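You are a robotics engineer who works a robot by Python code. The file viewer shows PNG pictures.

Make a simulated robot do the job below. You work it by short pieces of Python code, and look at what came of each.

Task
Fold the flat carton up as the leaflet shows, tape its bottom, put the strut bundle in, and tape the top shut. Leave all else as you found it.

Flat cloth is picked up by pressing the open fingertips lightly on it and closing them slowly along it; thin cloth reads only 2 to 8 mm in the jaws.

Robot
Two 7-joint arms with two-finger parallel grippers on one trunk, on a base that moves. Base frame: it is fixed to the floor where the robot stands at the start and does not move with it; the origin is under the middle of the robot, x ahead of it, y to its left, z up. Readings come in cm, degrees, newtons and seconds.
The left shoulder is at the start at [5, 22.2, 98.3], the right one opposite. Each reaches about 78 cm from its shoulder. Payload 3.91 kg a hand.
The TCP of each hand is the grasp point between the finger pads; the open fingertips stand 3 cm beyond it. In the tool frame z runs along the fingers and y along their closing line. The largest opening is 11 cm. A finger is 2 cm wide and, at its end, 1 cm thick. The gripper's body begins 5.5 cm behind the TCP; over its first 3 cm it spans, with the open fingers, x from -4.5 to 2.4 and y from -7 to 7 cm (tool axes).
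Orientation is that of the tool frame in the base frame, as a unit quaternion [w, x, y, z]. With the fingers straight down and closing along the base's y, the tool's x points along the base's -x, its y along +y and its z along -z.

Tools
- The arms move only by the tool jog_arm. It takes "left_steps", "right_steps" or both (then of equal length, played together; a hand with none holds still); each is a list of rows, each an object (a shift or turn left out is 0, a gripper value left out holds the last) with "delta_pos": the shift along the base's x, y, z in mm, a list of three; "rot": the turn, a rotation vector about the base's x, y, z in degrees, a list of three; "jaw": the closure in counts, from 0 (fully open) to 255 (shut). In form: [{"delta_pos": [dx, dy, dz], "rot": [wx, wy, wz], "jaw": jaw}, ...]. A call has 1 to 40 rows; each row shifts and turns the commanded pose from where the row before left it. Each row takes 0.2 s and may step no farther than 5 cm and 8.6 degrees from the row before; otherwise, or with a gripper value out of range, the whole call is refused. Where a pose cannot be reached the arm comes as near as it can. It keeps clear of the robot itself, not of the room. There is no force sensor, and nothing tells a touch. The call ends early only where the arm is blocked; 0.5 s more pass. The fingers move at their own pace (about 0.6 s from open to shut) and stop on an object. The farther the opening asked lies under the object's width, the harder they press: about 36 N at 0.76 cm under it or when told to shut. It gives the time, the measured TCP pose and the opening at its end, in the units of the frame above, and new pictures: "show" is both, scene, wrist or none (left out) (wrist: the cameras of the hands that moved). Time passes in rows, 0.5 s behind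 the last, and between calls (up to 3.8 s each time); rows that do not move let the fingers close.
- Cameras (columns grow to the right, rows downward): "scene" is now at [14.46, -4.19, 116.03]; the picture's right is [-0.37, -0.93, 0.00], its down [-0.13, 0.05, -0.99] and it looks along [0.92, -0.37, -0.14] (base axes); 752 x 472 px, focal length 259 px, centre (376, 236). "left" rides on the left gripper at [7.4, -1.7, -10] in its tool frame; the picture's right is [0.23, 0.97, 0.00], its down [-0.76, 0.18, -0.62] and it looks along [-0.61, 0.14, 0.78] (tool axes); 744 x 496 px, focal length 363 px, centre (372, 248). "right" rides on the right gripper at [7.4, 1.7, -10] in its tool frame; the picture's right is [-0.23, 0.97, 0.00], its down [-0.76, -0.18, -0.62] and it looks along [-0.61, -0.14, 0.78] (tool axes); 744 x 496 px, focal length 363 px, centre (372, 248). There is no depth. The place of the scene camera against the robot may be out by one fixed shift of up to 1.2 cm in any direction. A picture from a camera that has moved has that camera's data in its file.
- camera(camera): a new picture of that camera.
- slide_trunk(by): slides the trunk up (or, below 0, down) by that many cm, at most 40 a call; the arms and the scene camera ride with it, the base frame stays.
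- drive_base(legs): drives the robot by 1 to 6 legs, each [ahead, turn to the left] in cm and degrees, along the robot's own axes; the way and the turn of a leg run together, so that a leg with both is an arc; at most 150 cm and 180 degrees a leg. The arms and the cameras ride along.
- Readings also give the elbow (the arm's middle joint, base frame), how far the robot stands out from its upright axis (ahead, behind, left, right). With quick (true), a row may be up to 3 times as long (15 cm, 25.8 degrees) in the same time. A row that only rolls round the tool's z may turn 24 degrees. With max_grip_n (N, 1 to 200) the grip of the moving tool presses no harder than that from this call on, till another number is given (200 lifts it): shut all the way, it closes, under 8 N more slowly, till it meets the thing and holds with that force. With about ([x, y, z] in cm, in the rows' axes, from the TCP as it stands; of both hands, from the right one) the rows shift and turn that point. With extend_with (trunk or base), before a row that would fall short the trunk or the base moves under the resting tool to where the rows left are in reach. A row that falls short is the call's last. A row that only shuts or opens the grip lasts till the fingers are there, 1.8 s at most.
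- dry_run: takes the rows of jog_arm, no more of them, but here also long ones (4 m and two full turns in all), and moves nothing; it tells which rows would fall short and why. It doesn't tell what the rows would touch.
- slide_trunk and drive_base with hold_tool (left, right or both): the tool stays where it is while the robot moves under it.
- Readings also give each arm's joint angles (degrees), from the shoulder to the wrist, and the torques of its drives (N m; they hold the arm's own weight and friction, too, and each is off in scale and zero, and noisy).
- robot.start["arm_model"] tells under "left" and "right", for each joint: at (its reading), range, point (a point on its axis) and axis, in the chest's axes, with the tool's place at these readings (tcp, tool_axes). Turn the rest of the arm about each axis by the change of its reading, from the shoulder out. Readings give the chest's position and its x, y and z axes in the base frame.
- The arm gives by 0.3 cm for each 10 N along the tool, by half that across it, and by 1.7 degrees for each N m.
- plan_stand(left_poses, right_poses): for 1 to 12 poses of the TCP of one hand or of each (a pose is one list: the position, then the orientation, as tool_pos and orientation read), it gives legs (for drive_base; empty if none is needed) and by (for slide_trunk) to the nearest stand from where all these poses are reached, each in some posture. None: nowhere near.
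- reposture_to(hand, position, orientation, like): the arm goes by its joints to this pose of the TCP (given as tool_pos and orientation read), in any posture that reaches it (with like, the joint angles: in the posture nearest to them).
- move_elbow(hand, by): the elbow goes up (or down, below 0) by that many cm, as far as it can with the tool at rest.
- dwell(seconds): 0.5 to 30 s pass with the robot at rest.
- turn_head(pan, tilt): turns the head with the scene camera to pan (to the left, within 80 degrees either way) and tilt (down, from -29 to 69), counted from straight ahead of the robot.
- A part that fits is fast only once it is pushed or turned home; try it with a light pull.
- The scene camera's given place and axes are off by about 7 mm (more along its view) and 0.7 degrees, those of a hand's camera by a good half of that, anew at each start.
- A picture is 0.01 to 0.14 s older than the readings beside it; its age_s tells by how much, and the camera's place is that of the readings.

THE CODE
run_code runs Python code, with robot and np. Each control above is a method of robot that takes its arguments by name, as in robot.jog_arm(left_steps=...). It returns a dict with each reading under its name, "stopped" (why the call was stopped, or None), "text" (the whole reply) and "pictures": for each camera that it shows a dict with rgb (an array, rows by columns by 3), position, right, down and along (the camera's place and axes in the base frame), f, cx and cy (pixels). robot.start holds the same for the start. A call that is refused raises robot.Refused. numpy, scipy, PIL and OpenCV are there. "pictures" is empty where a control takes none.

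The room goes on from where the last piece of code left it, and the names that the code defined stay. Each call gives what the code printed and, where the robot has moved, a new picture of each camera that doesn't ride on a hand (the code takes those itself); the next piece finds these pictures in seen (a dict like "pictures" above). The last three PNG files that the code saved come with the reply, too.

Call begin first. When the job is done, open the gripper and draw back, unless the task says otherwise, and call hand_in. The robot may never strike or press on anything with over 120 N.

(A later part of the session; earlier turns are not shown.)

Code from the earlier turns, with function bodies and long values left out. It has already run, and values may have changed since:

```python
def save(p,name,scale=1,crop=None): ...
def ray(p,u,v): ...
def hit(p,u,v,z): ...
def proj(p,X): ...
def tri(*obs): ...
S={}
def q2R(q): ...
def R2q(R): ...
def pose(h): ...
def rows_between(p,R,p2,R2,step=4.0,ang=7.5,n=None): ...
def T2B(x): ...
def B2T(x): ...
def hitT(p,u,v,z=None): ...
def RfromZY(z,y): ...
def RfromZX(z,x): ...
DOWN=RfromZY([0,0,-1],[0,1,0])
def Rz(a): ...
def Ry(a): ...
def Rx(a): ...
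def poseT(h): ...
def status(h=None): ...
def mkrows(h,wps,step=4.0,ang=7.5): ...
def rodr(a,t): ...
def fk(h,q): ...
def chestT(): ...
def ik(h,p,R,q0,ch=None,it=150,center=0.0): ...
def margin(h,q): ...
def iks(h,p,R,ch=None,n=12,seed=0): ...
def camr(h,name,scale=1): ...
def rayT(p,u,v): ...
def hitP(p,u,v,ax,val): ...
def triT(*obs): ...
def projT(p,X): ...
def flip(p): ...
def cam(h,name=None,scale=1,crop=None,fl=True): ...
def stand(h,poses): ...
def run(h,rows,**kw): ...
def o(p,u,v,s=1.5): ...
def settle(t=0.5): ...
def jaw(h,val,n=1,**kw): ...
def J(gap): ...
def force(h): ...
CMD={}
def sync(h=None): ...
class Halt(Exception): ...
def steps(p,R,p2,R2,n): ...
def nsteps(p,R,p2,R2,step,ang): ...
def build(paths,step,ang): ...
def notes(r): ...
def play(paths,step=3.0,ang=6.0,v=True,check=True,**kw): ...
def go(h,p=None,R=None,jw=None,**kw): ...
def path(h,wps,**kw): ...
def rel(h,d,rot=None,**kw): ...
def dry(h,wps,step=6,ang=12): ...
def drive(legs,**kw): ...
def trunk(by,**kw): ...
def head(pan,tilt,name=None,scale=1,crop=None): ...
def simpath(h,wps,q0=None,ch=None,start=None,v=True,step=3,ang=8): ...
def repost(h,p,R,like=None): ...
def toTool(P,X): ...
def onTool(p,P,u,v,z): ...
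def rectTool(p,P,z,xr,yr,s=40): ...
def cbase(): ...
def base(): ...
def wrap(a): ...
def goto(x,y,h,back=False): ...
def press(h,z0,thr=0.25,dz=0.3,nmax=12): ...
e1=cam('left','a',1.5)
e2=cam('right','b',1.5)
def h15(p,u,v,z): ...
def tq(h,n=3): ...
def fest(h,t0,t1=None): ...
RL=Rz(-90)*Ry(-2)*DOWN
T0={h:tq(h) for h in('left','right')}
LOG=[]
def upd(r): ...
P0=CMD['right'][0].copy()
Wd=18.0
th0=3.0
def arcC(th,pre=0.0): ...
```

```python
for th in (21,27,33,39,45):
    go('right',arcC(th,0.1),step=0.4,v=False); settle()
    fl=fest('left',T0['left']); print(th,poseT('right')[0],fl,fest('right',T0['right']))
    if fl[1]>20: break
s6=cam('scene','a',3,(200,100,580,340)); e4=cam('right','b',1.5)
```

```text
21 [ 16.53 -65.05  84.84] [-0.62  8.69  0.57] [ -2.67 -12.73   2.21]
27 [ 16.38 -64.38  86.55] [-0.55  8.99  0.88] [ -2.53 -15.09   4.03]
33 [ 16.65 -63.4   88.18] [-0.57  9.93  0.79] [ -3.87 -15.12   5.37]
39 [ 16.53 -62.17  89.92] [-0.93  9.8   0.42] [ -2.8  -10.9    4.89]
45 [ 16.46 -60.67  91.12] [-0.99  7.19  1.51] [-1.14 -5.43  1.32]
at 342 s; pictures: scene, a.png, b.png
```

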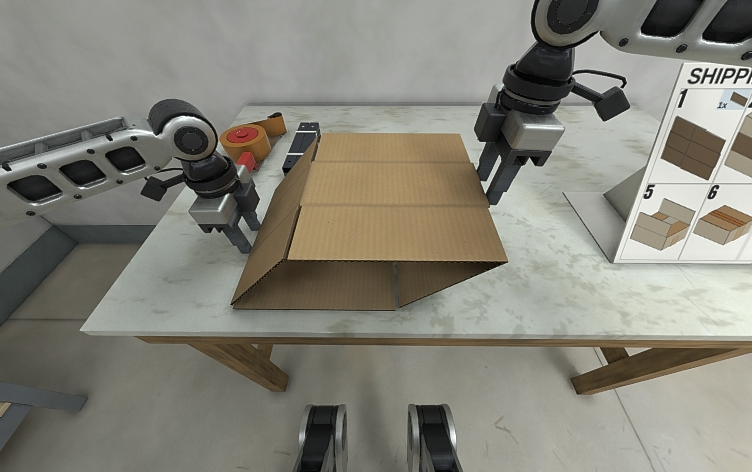

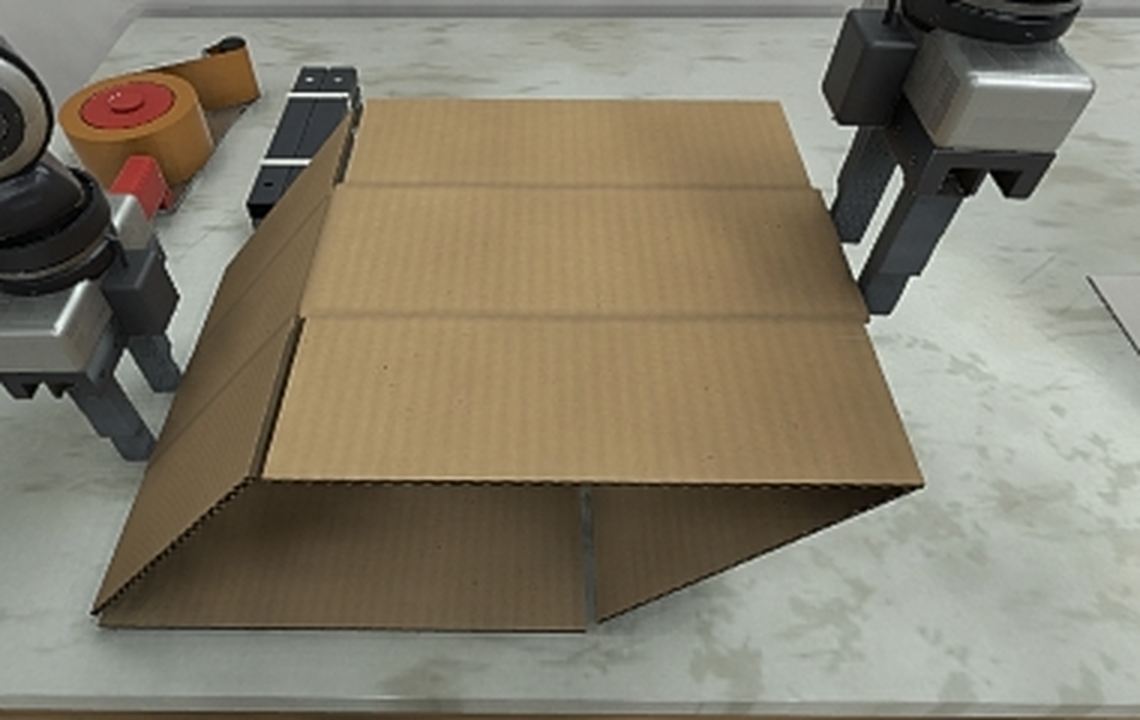

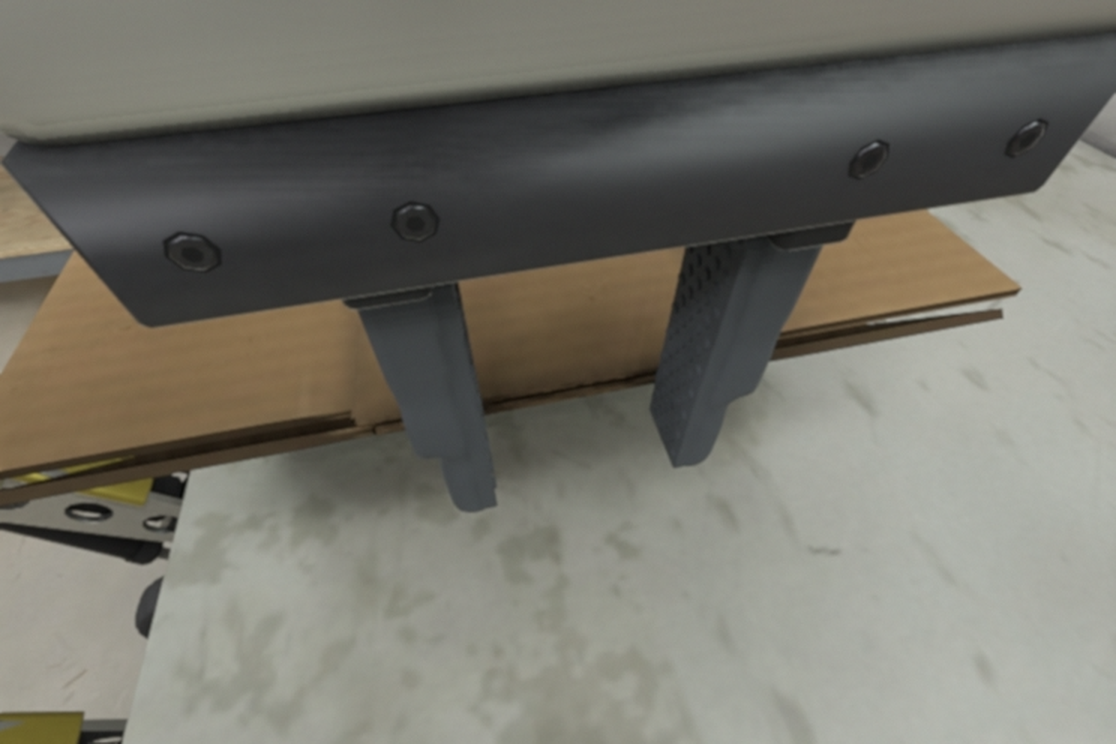

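```python
for d in ([0,-1.0,-0.6],[0,-1.5,-1.2],[0,-1.5,-1.5]):
    rel('right',d,step=0.3,v=False); settle()
    print(poseT('right')[0],fest('left',T0['left']),fest('right',T0['right']))
s6=cam('scene','a',3,(200,100,580,340)); e4=cam('right','b',1.5)
```

```text
[ 16.43 -61.65  90.46] [-0.91  3.22  1.  ] [-0.46 -1.82 -1.54]
[ 16.47 -63.02  89.17] [-0.82  1.88  0.79] [-0.45 -1.63 -1.34]
[ 16.39 -64.6   87.66] [-0.45  1.23  0.61] [-0.32 -0.91 -0.6 ]
at 349 s; pictures: scene, a.png, b.png
```

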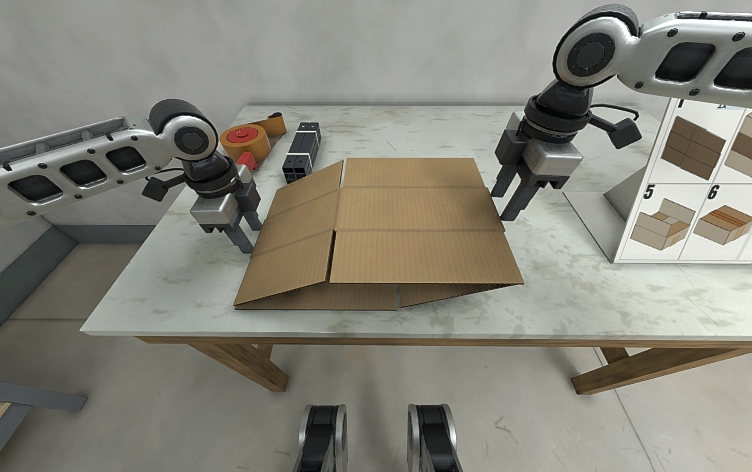

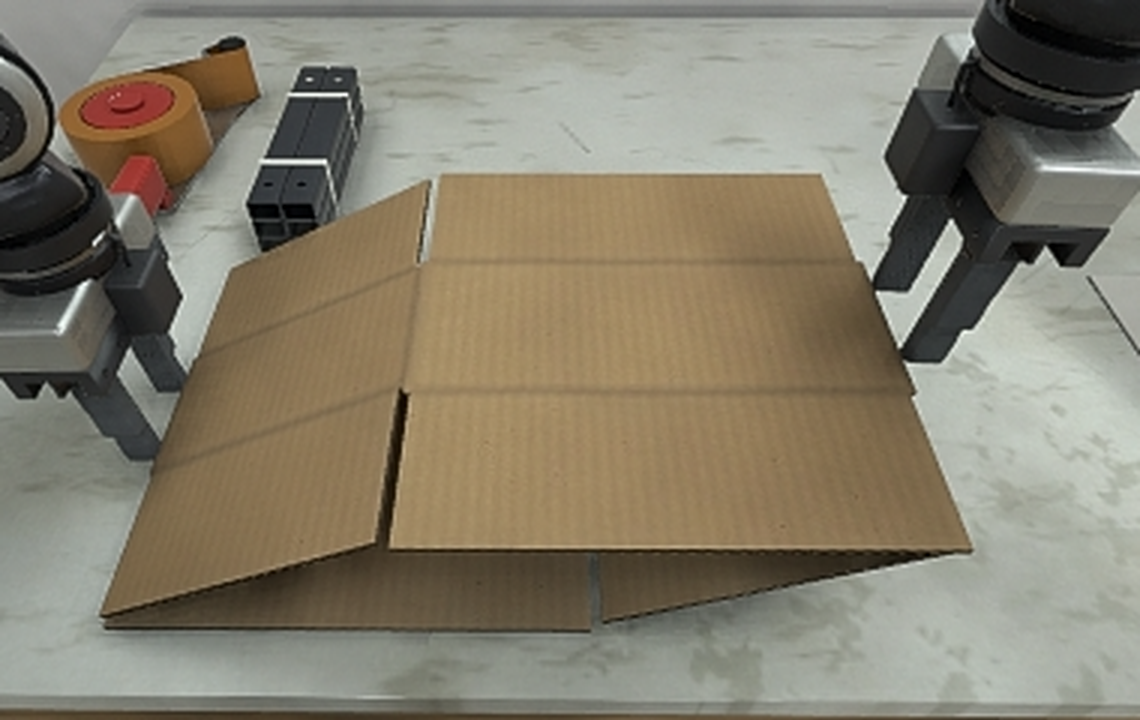

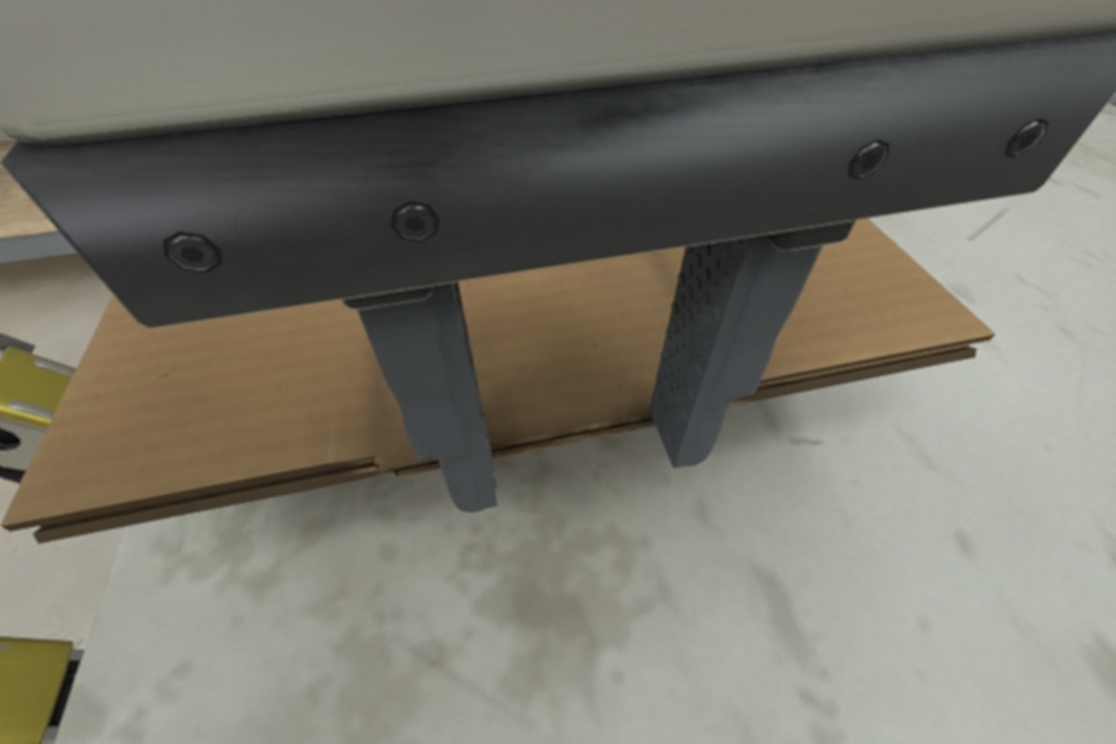

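```python
print([hitP(s6,200+u/3,100+v/3,0,2.9) for u,v in [(972,550),(392,548),(590,631),(104,628)]])
RL=Rz(-90)*Ry(-42)*DOWN
# outer tip edge on the table; inner tip edge about 1.3 cm up
def tcp_for(R,pt_tool,X): return np.array(X,float)-R.apply(np.array(pt_tool,float))
PL=tcp_for(RL,[0.85,0,2.9],[16.4,-20.3,76.05]); print(PL, PL+RL.apply([-1,0,3]))
play({'left':[([16.4,-19,81],Rz(-90)*Ry(-10)*DOWN),(PL+[0,1.5,1.2],RL),(PL+[0,0.8,0.1],RL)],'right':[([16.6,-66.5,87.6],None),([16.6,-67,84],None),([16.6,-66.5,83.5],None)]},step=1,ang=4); settle(); status()
s6=cam('scene','a',3,(120,100,580,340)); e3=cam('left','b',1.5)
```

```text
[array([  2.9 , -62.77,  85.33]), array([  2.9, -38. ,  85.2]), array([  2.9 , -47.  ,  76.91]), array([  2.9 , -22.12,  76.88])]
[ 16.4  -18.99  78.77] [ 16.4  -21.74  77.21]
left p [ 16.51 -18.02  78.83] z [-0.   -0.67 -0.75] y [ 1. -0. -0.] gap 4.48 q [53.2, 64.9, -63.6, 92.1, 115.5, -69.1, -76.1] elb [-10.35   4.5   97.05]
right p [ 16.48 -66.45  83.71] z [ 0.    0.06 -1.  ] y [-1.  0. -0.] gap 4.5 q [96.8, 53.8, -102.8, 106.5, 93.6, -79.3, -37.6] elb [ -2.43 -89.07 106.56]
left p [ 16.51 -18.03  78.83] z [-0.   -0.67 -0.75] y [ 1. -0. -0.] gap 4.47 q [53.2, 64.9, -63.6, 92.1, 115.5, -69.0, -76.1] elb [-10.35   4.5   97.05]
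right p [ 16.48 -66.45  83.72] z [ 0.    0.06 -1.  ] y [-1.  0. -0.] gap 4.5 q [96.8, 53.8, -102.8, 106.5, 93.7, -79.3, -37.6] elb [ -2.43 -89.07 106.56]
at 352 s; pictures: scene, a.png, b.png
```

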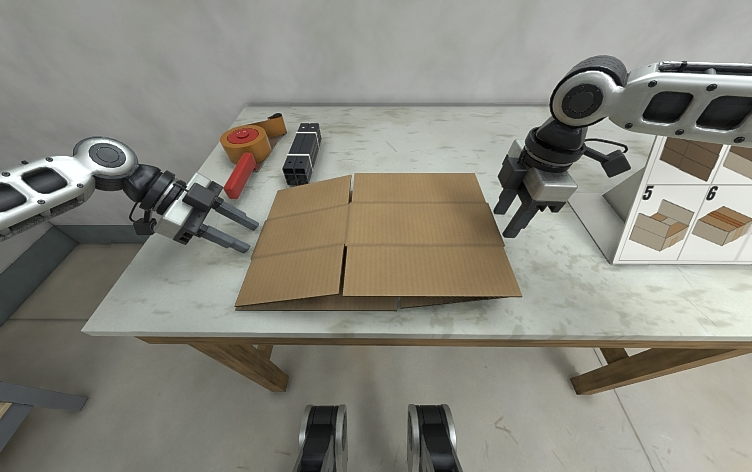

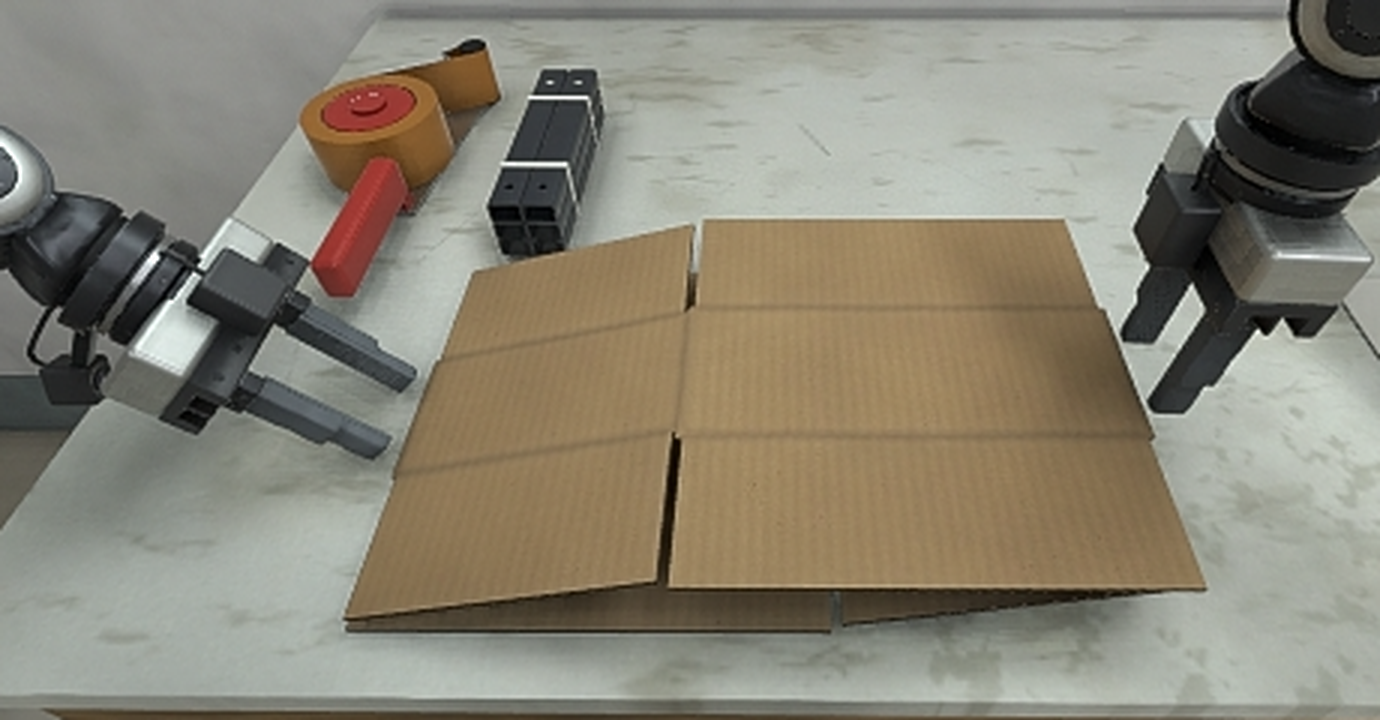

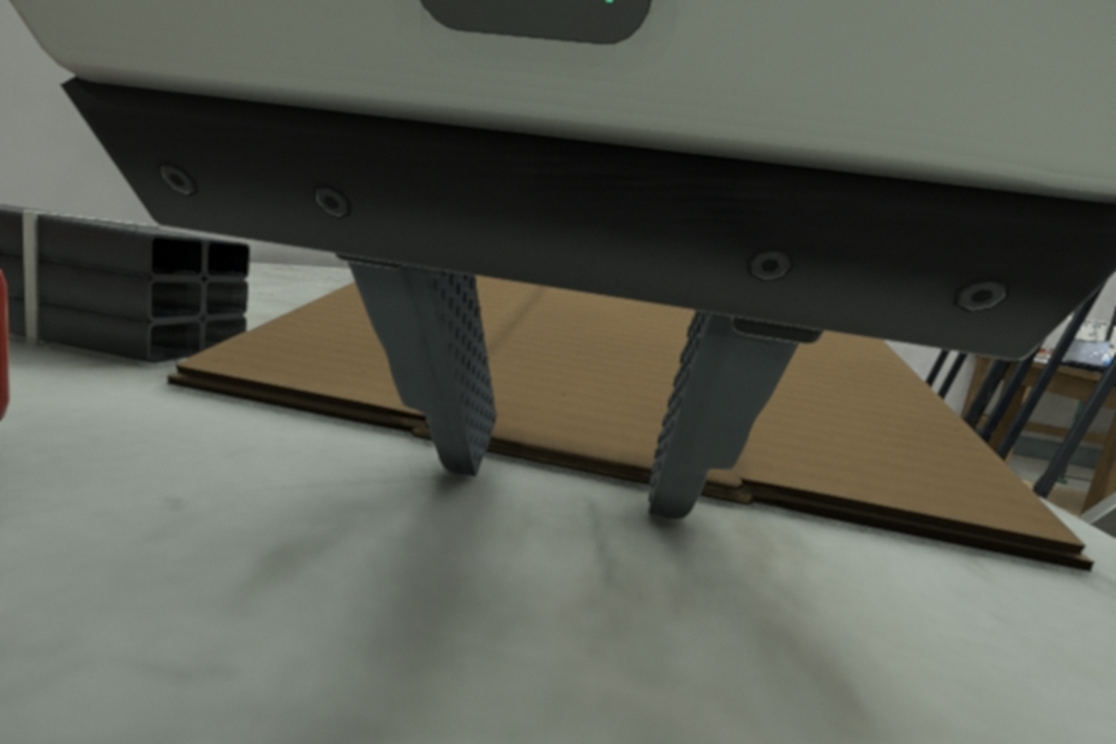

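```python
print([hitP(s6,120+u/3,100+v/3,0,2.9) for u,v in [(1206,589),(668,587),(830,631),(346,630)]])
play({'left':[(PL+[0,-0.3,0.0],RL)],'right':[([16.6,-66.6,80.9],None)]},step=0.6); settle()
T0={h:tq(h) for h in('left','right')}
for i in range(12):
    rel('right',[0,0.25,0.05],v=False,check=False); settle()
    fl,fr=fest('left',T0['left']),fest('right',T0['right'])
    print(poseT('right')[0],poseT('left')[0],fl,fr)
    if fr[1]<-5: break
e3=cam('left','a',1.5); e4=cam('right','b',1.5)
```

```text
[array([  2.9 , -64.05,  81.97]), array([  2.9 , -39.18,  81.83]), array([  2.9 , -46.99,  77.12]), array([  2.9 , -22.11,  76.85])]
left p [ 16.49 -18.97  78.88] z [ 0.   -0.66 -0.75] y [ 1.  0. -0.] gap 4.48 q [53.3, 64.3, -63.7, 93.4, 114.5, -68.1, -74.3] elb [-9.96  4.16 97.26]
right p [ 16.57 -66.55  81.09] z [ 0.    0.06 -1.  ] y [-1.  0. -0.] gap 4.5 q [93.7, 53.6, -103.8, 105.9, 91.1, -76.5, -37.7] elb [ -2.52 -88.93 105.69]
[ 16.42 -66.25  81.31] [ 16.42 -19.05  78.98] [ 0.05 -0.32 -0.49] [-0.04 -0.02 -0.05]
[ 16.43 -65.99  81.21] [ 16.42 -19.06  78.98] [-0.03 -0.34 -0.19] [-0.05  0.05 -0.02]
[ 16.39 -65.76  81.22] [ 16.42 -19.06  78.98] [ 0.12 -0.33 -0.18] [-0.01 -0.63 -0.31]
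[ 16.47 -65.62  81.39] [ 16.42 -19.06  78.98] [0.41 0.49 0.09] [-0.96 -4.89  0.86]
[ 16.41 -65.6   81.36] [ 16.42 -19.06  78.98] [ 0.2   0.66 -0.17] [-1.5  -7.55  1.74]
at 363 s; pictures: scene, a.png, b.png
```

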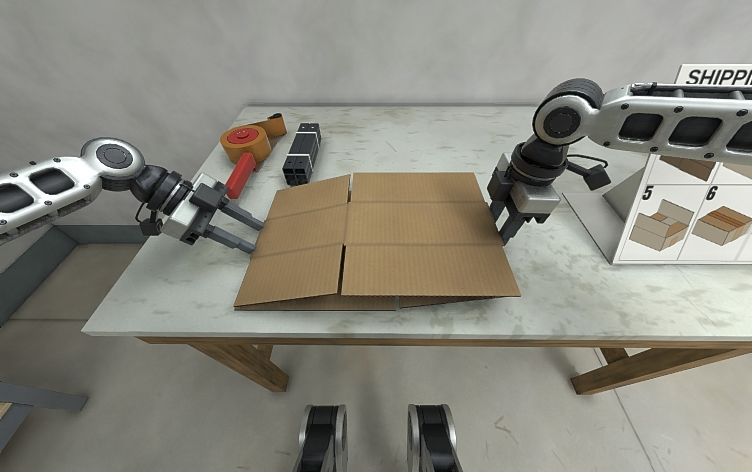

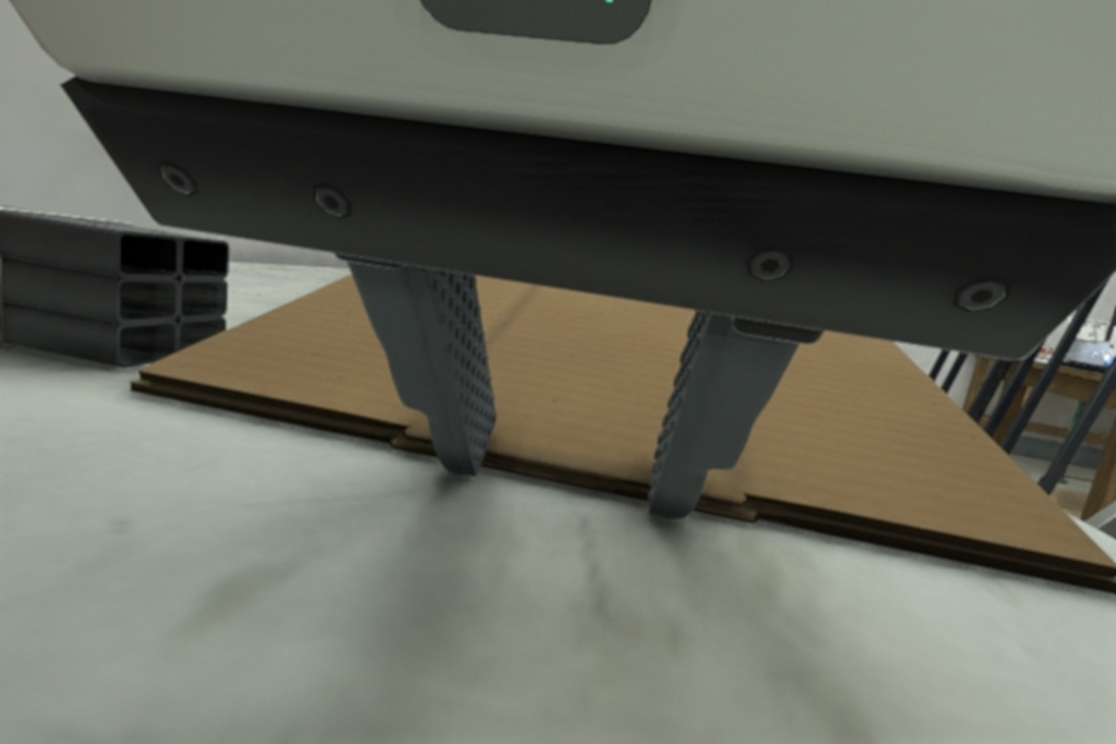

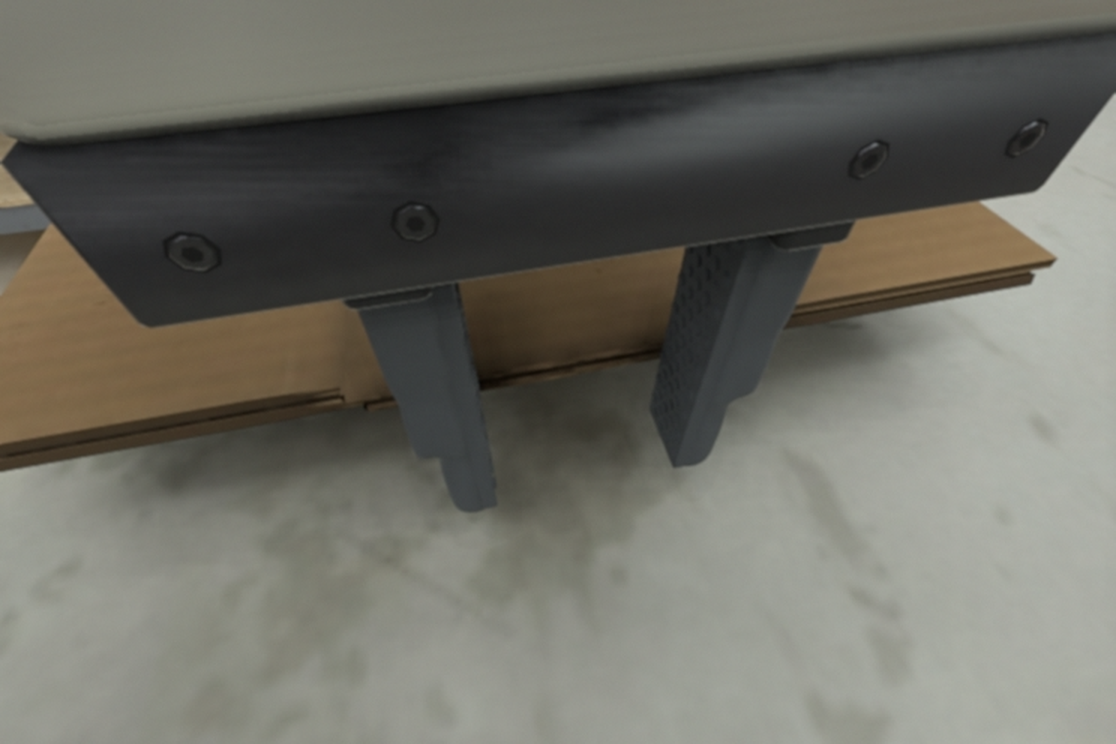

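```python
ct=np.array([-1,0,0.0]); C0=CMD['right'][0]+CMD['right'][1].apply(ct); th0=15.0
def arcP(th,dy=0,dz=0):
    t=np.interp(th,[45,85],[3,-15]); R=Rz(90)*Ry(-t)*DOWN
    C=C0+np.array([0,Wd*(np.cos(np.radians(th0))-np.cos(np.radians(th)))+dy,Wd*(np.sin(np.radians(th))-np.sin(np.radians(th0)))+dz])
    return C-R.apply(ct),R
for th in (22,29,36,43,50,57,64,70):
    go('right',*arcP(th,-0.15),step=0.5,ang=1.5,v=False); settle()
    fl=fest('left',T0['left']); fr=fest('right',T0['right']); print(th,poseT('right')[0],poseT('right')[0]-CMD['right'][0],fl,fr)
    if np.linalg.norm(fr)>25: break
s6=cam('scene','a',3,(120,60,580,340)); e3=cam('left','b',1.5); e4=cam('right','c',1.5)
```

```text
22 [ 16.41 -65.02  83.53] [-0.19 -0.22  0.3 ] [ 0.27  0.68 -0.64] [-0.81 -4.8   1.15]
29 [ 16.43 -64.05  85.57] [-0.17 -0.19  0.35] [-0.05  1.54 -0.83] [-1.79 -7.54  2.79]
36 [ 16.52 -62.83  87.41] [-0.08 -0.16  0.34] [-0.27  2.24 -1.1 ] [-1.96 -7.82  3.22]
43 [ 16.55 -61.36  89.  ] [-0.05 -0.08  0.23] [-0.55  3.27 -0.33] [-2.2  -6.64  2.68]
50 [ 16.5  -59.71  90.7 ] [-0.1  -0.03  0.38] [-0.93  5.25  0.43] [-1.27 -5.57  1.68]
57 [ 16.39 -58.04  92.1 ] [-0.21 -0.12  0.42] [-0.74  5.8   0.7 ] [-0.88 -5.5   3.3 ]
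64 [ 16.39 -56.    93.08] [-0.21  0.    0.26] [-0.28  1.68  1.62] [-0.65 -2.25 -0.51]
70 [ 16.43 -54.26  93.89] [-0.17  0.    0.29] [-0.09 -0.42 -0.49] [-0.63 -0.48 -2.05]
at 377 s; pictures: scene, a.png, b.png, c.png
```

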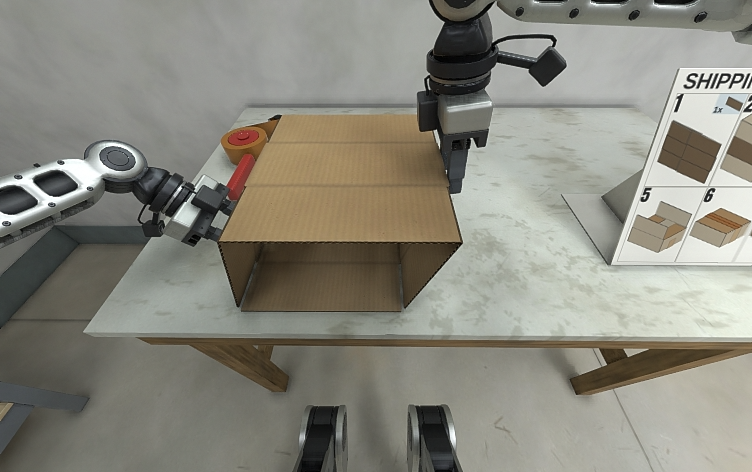

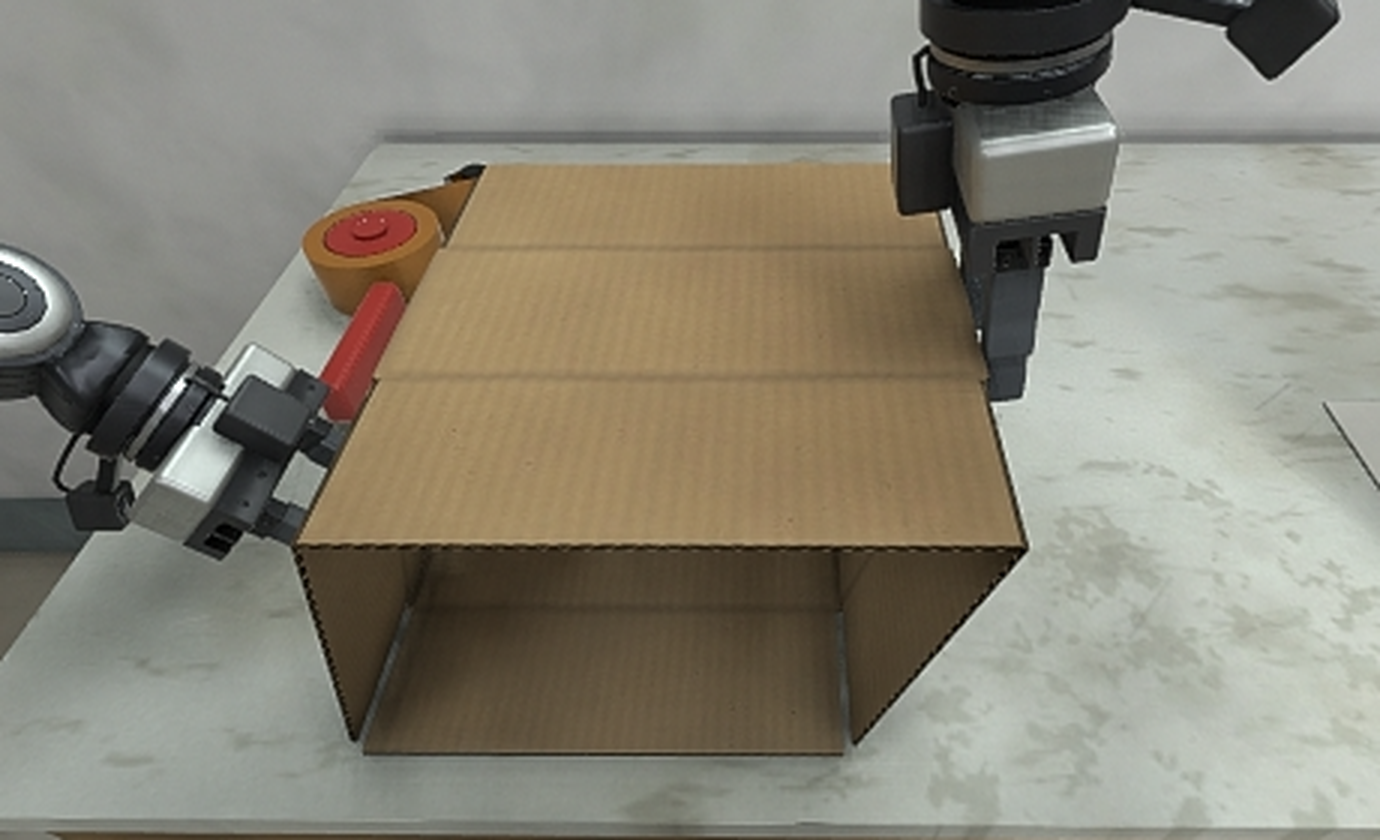

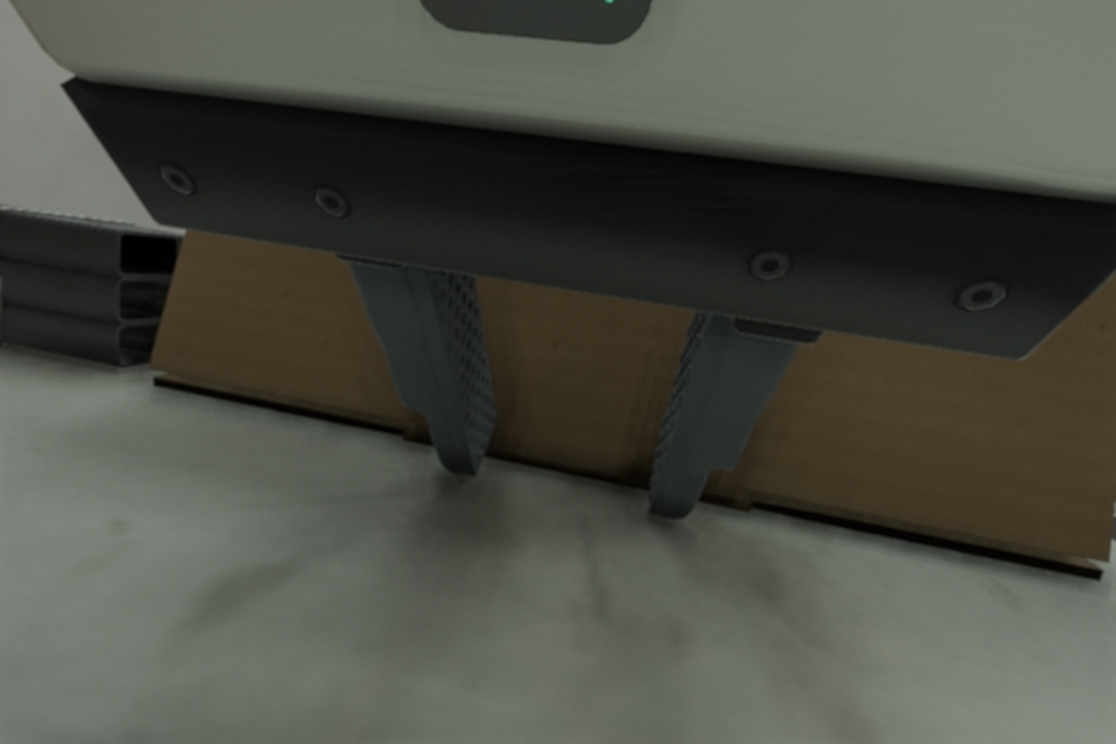

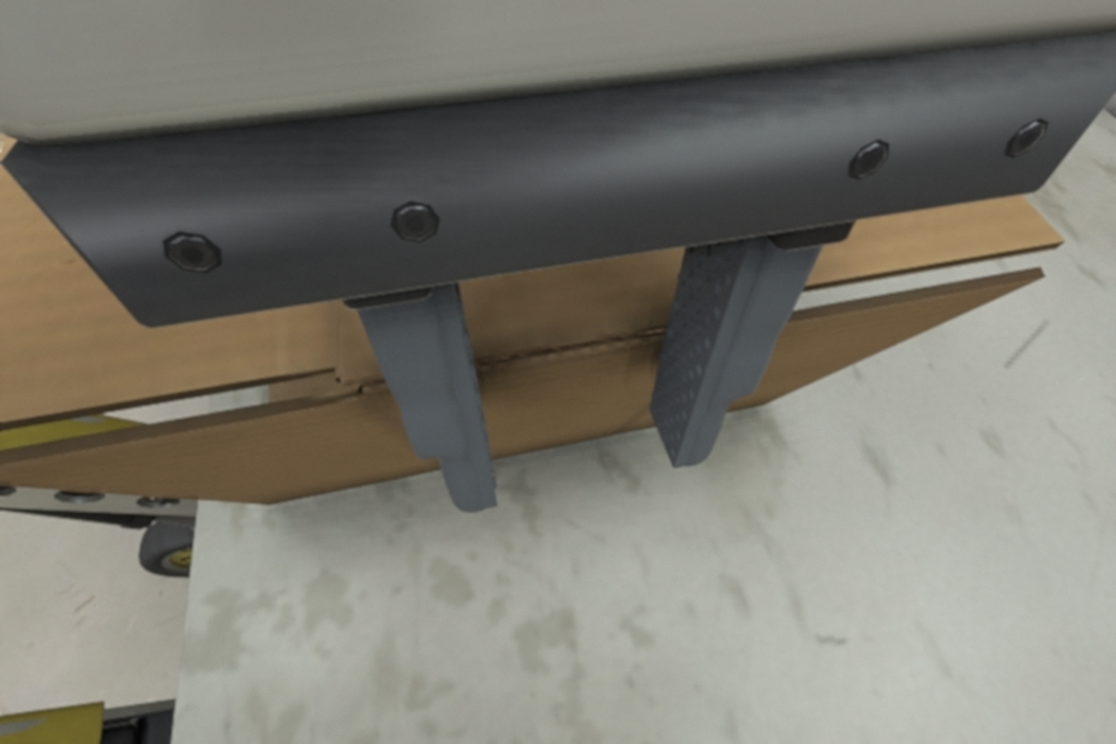

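```python
for th in (78,86,94,102,110):
    go('right',*arcP(th,-0.15,-0.1),step=0.6,ang=1.5,v=False); settle()
    fl=fest('left',T0['left']); fr=fest('right',T0['right']); print(th,poseT('right')[0],poseT('right')[0]-CMD['right'][0],fl,fr)
    if np.linalg.norm(fr)>15: break
s6=cam('scene','a',3,(80,60,540,340)); e3=cam('left','b',1.5); e4=cam('right','c',1.5)
```

```text
78 [ 16.57 -51.8   94.69] [-0.03  0.04  0.43] [ 0.05 -0.72 -1.01] [-0.6   0.27 -1.98]
86 [ 16.54 -49.3   94.97] [-0.06  0.03  0.31] [-0.04 -2.12 -0.42] [-0.78 -0.04 -2.19]
94 [ 16.51 -46.81  94.78] [-0.09  0.01  0.12] [ 0.   -2.86 -1.25] [-0.76  0.55 -2.39]
102 [ 16.5  -44.44  94.53] [-0.1  -0.1   0.22] [ 0.1  -2.9  -1.22] [-0.79  0.5  -2.46]
110 [ 16.48 -41.93  94.11] [-0.12 -0.01  0.49] [-0.2  -2.39 -0.18] [-1.17 -1.98 -0.27]
at 387 s; pictures: scene, a.png, b.png, c.png
```

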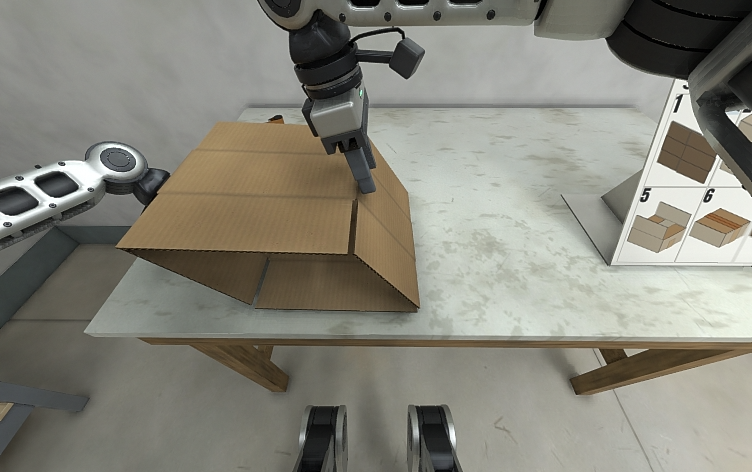

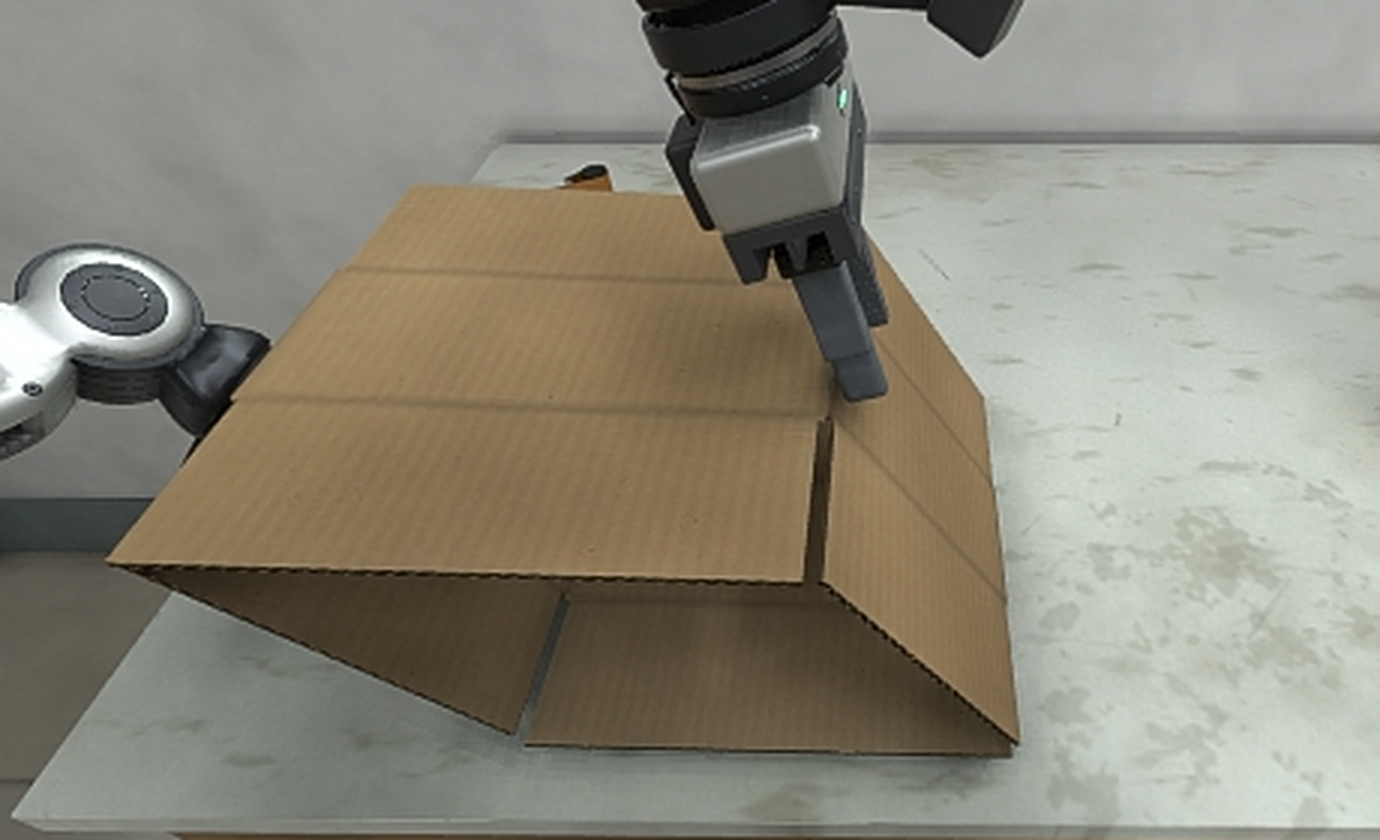

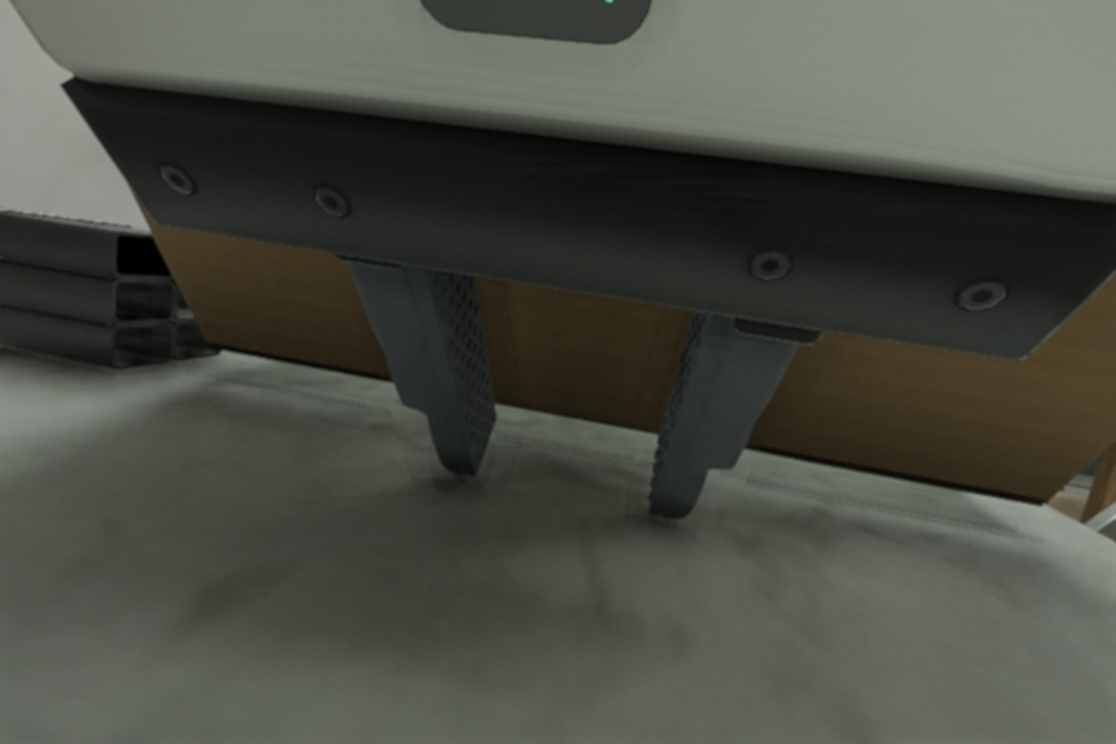

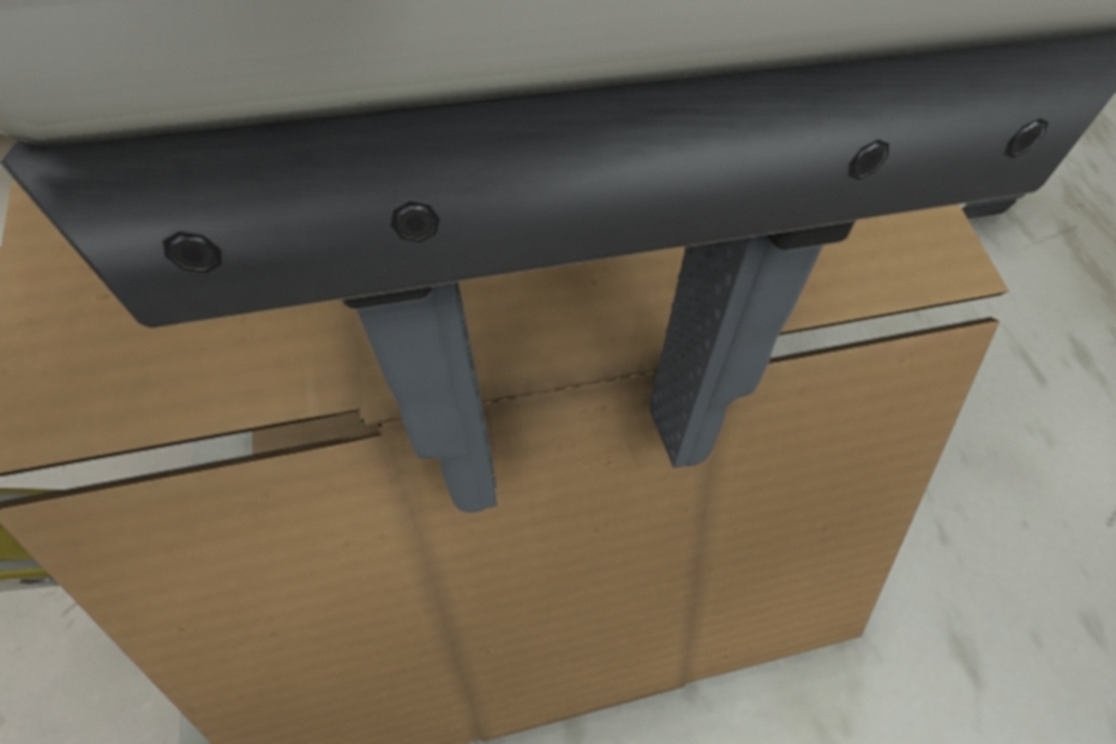

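```python
def para(p,pts,X=2.9):
    Q=[hitP(p,u,v,0,X) for u,v in pts]; print(Q)
    A,B,C,D=Q
    print('theta',np.degrees(np.arctan2(C[2]-B[2],-(C[1]-B[1]))),np.degrees(np.arctan2(D[2]-A[2],-(D[1]-A[1]))))
para(s6,[(80+u/3,60+v/3) for u,v in [(520,742),(1015,750),(815,583),(108,563)]])
for th in (102,94,86,78,70):
    go('right',*arcP(th,-0.15,0),step=0.6,ang=1.5,v=False)
settle()
s6=cam('scene','a',3,(80,60,540,340))
```

```text
[array([  2.9 , -25.26,  78.32]), array([  2.9 , -50.3 ,  77.75]), array([  2.9 , -41.15,  92.11]), array([  2.9 , -15.78,  93.1 ])]
theta 122.49436963461713 122.67277752390147
at 394 s; pictures: scene, a.png
```

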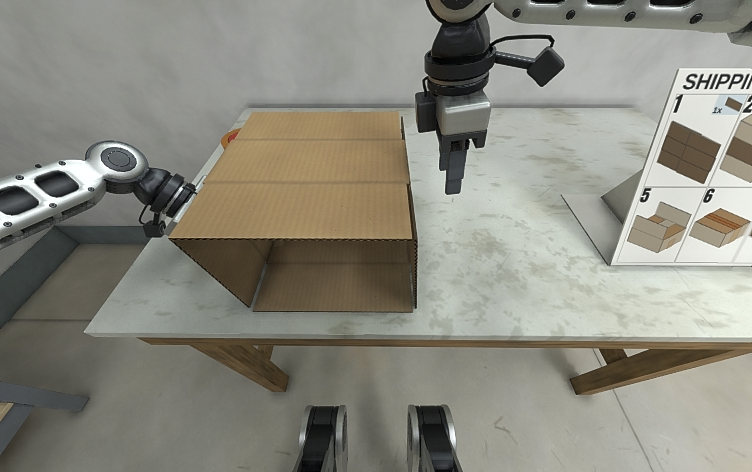

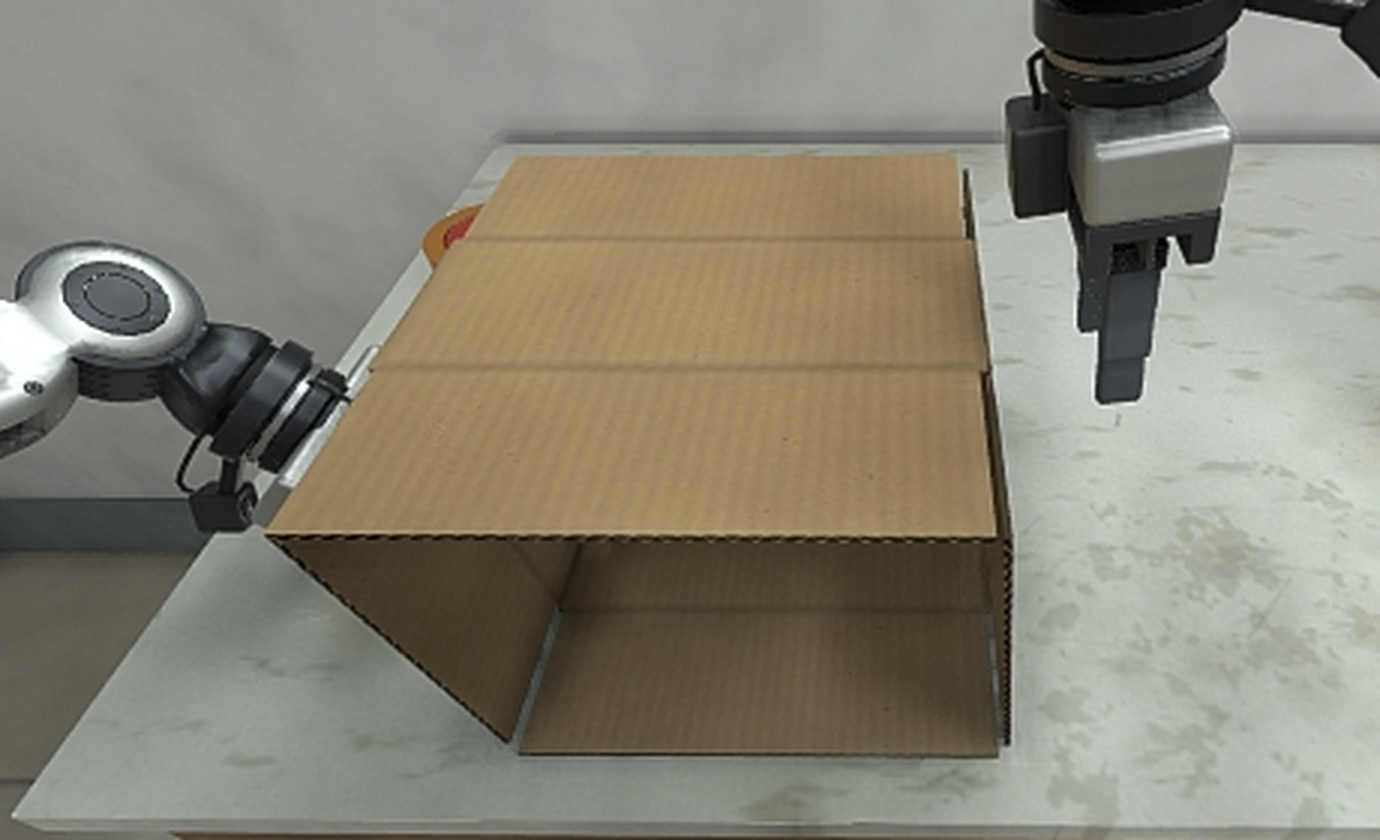

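```python
para(s6,[(80+u/3,60+v/3) for u,v in [(514,750),(1003,753),(1003,538),(268,536)]])
play({'left':[([16,-12,86],Rz(-90)*Ry(-30)*DOWN),([14,-8,100],Rz(-60)*Ry(-20)*DOWN)],'right':[([16,-62,100],Rz(90)*DOWN),([14,-66,100],Rz(60)*Ry(-20)*DOWN)]}); settle()
e3=cam('left','b',1.5); e4=cam('right','c',1.5)
```

```text
[array([  2.9 , -24.6 ,  77.38]), array([  2.9 , -49.73,  77.41]), array([  2.9 , -47.76,  94.81]), array([  2.9 , -22.54,  94.7 ])]
theta 96.46287837884671 96.80758802993984
left p [ 14.19  -7.91 100.04] z [ 0.17 -0.3  -0.94] y [ 0.86  0.5  -0.01] gap 4.48 q [78.7, 75.5, -52.0, 101.1, 104.2, -100.4, -31.1] elb [-13.21   6.99 104.41]
right p [ 13.91 -65.93 100.2 ] z [ 0.17  0.29 -0.94] y [-0.86  0.51 -0.  ] gap 4.45 q [110.1, 65.0, -88.0, 114.5, 109.0, -84.8, -7.3] elb [ -8.17 -92.33 110.21]
at 397 s; pictures: scene, b.png, c.png
```

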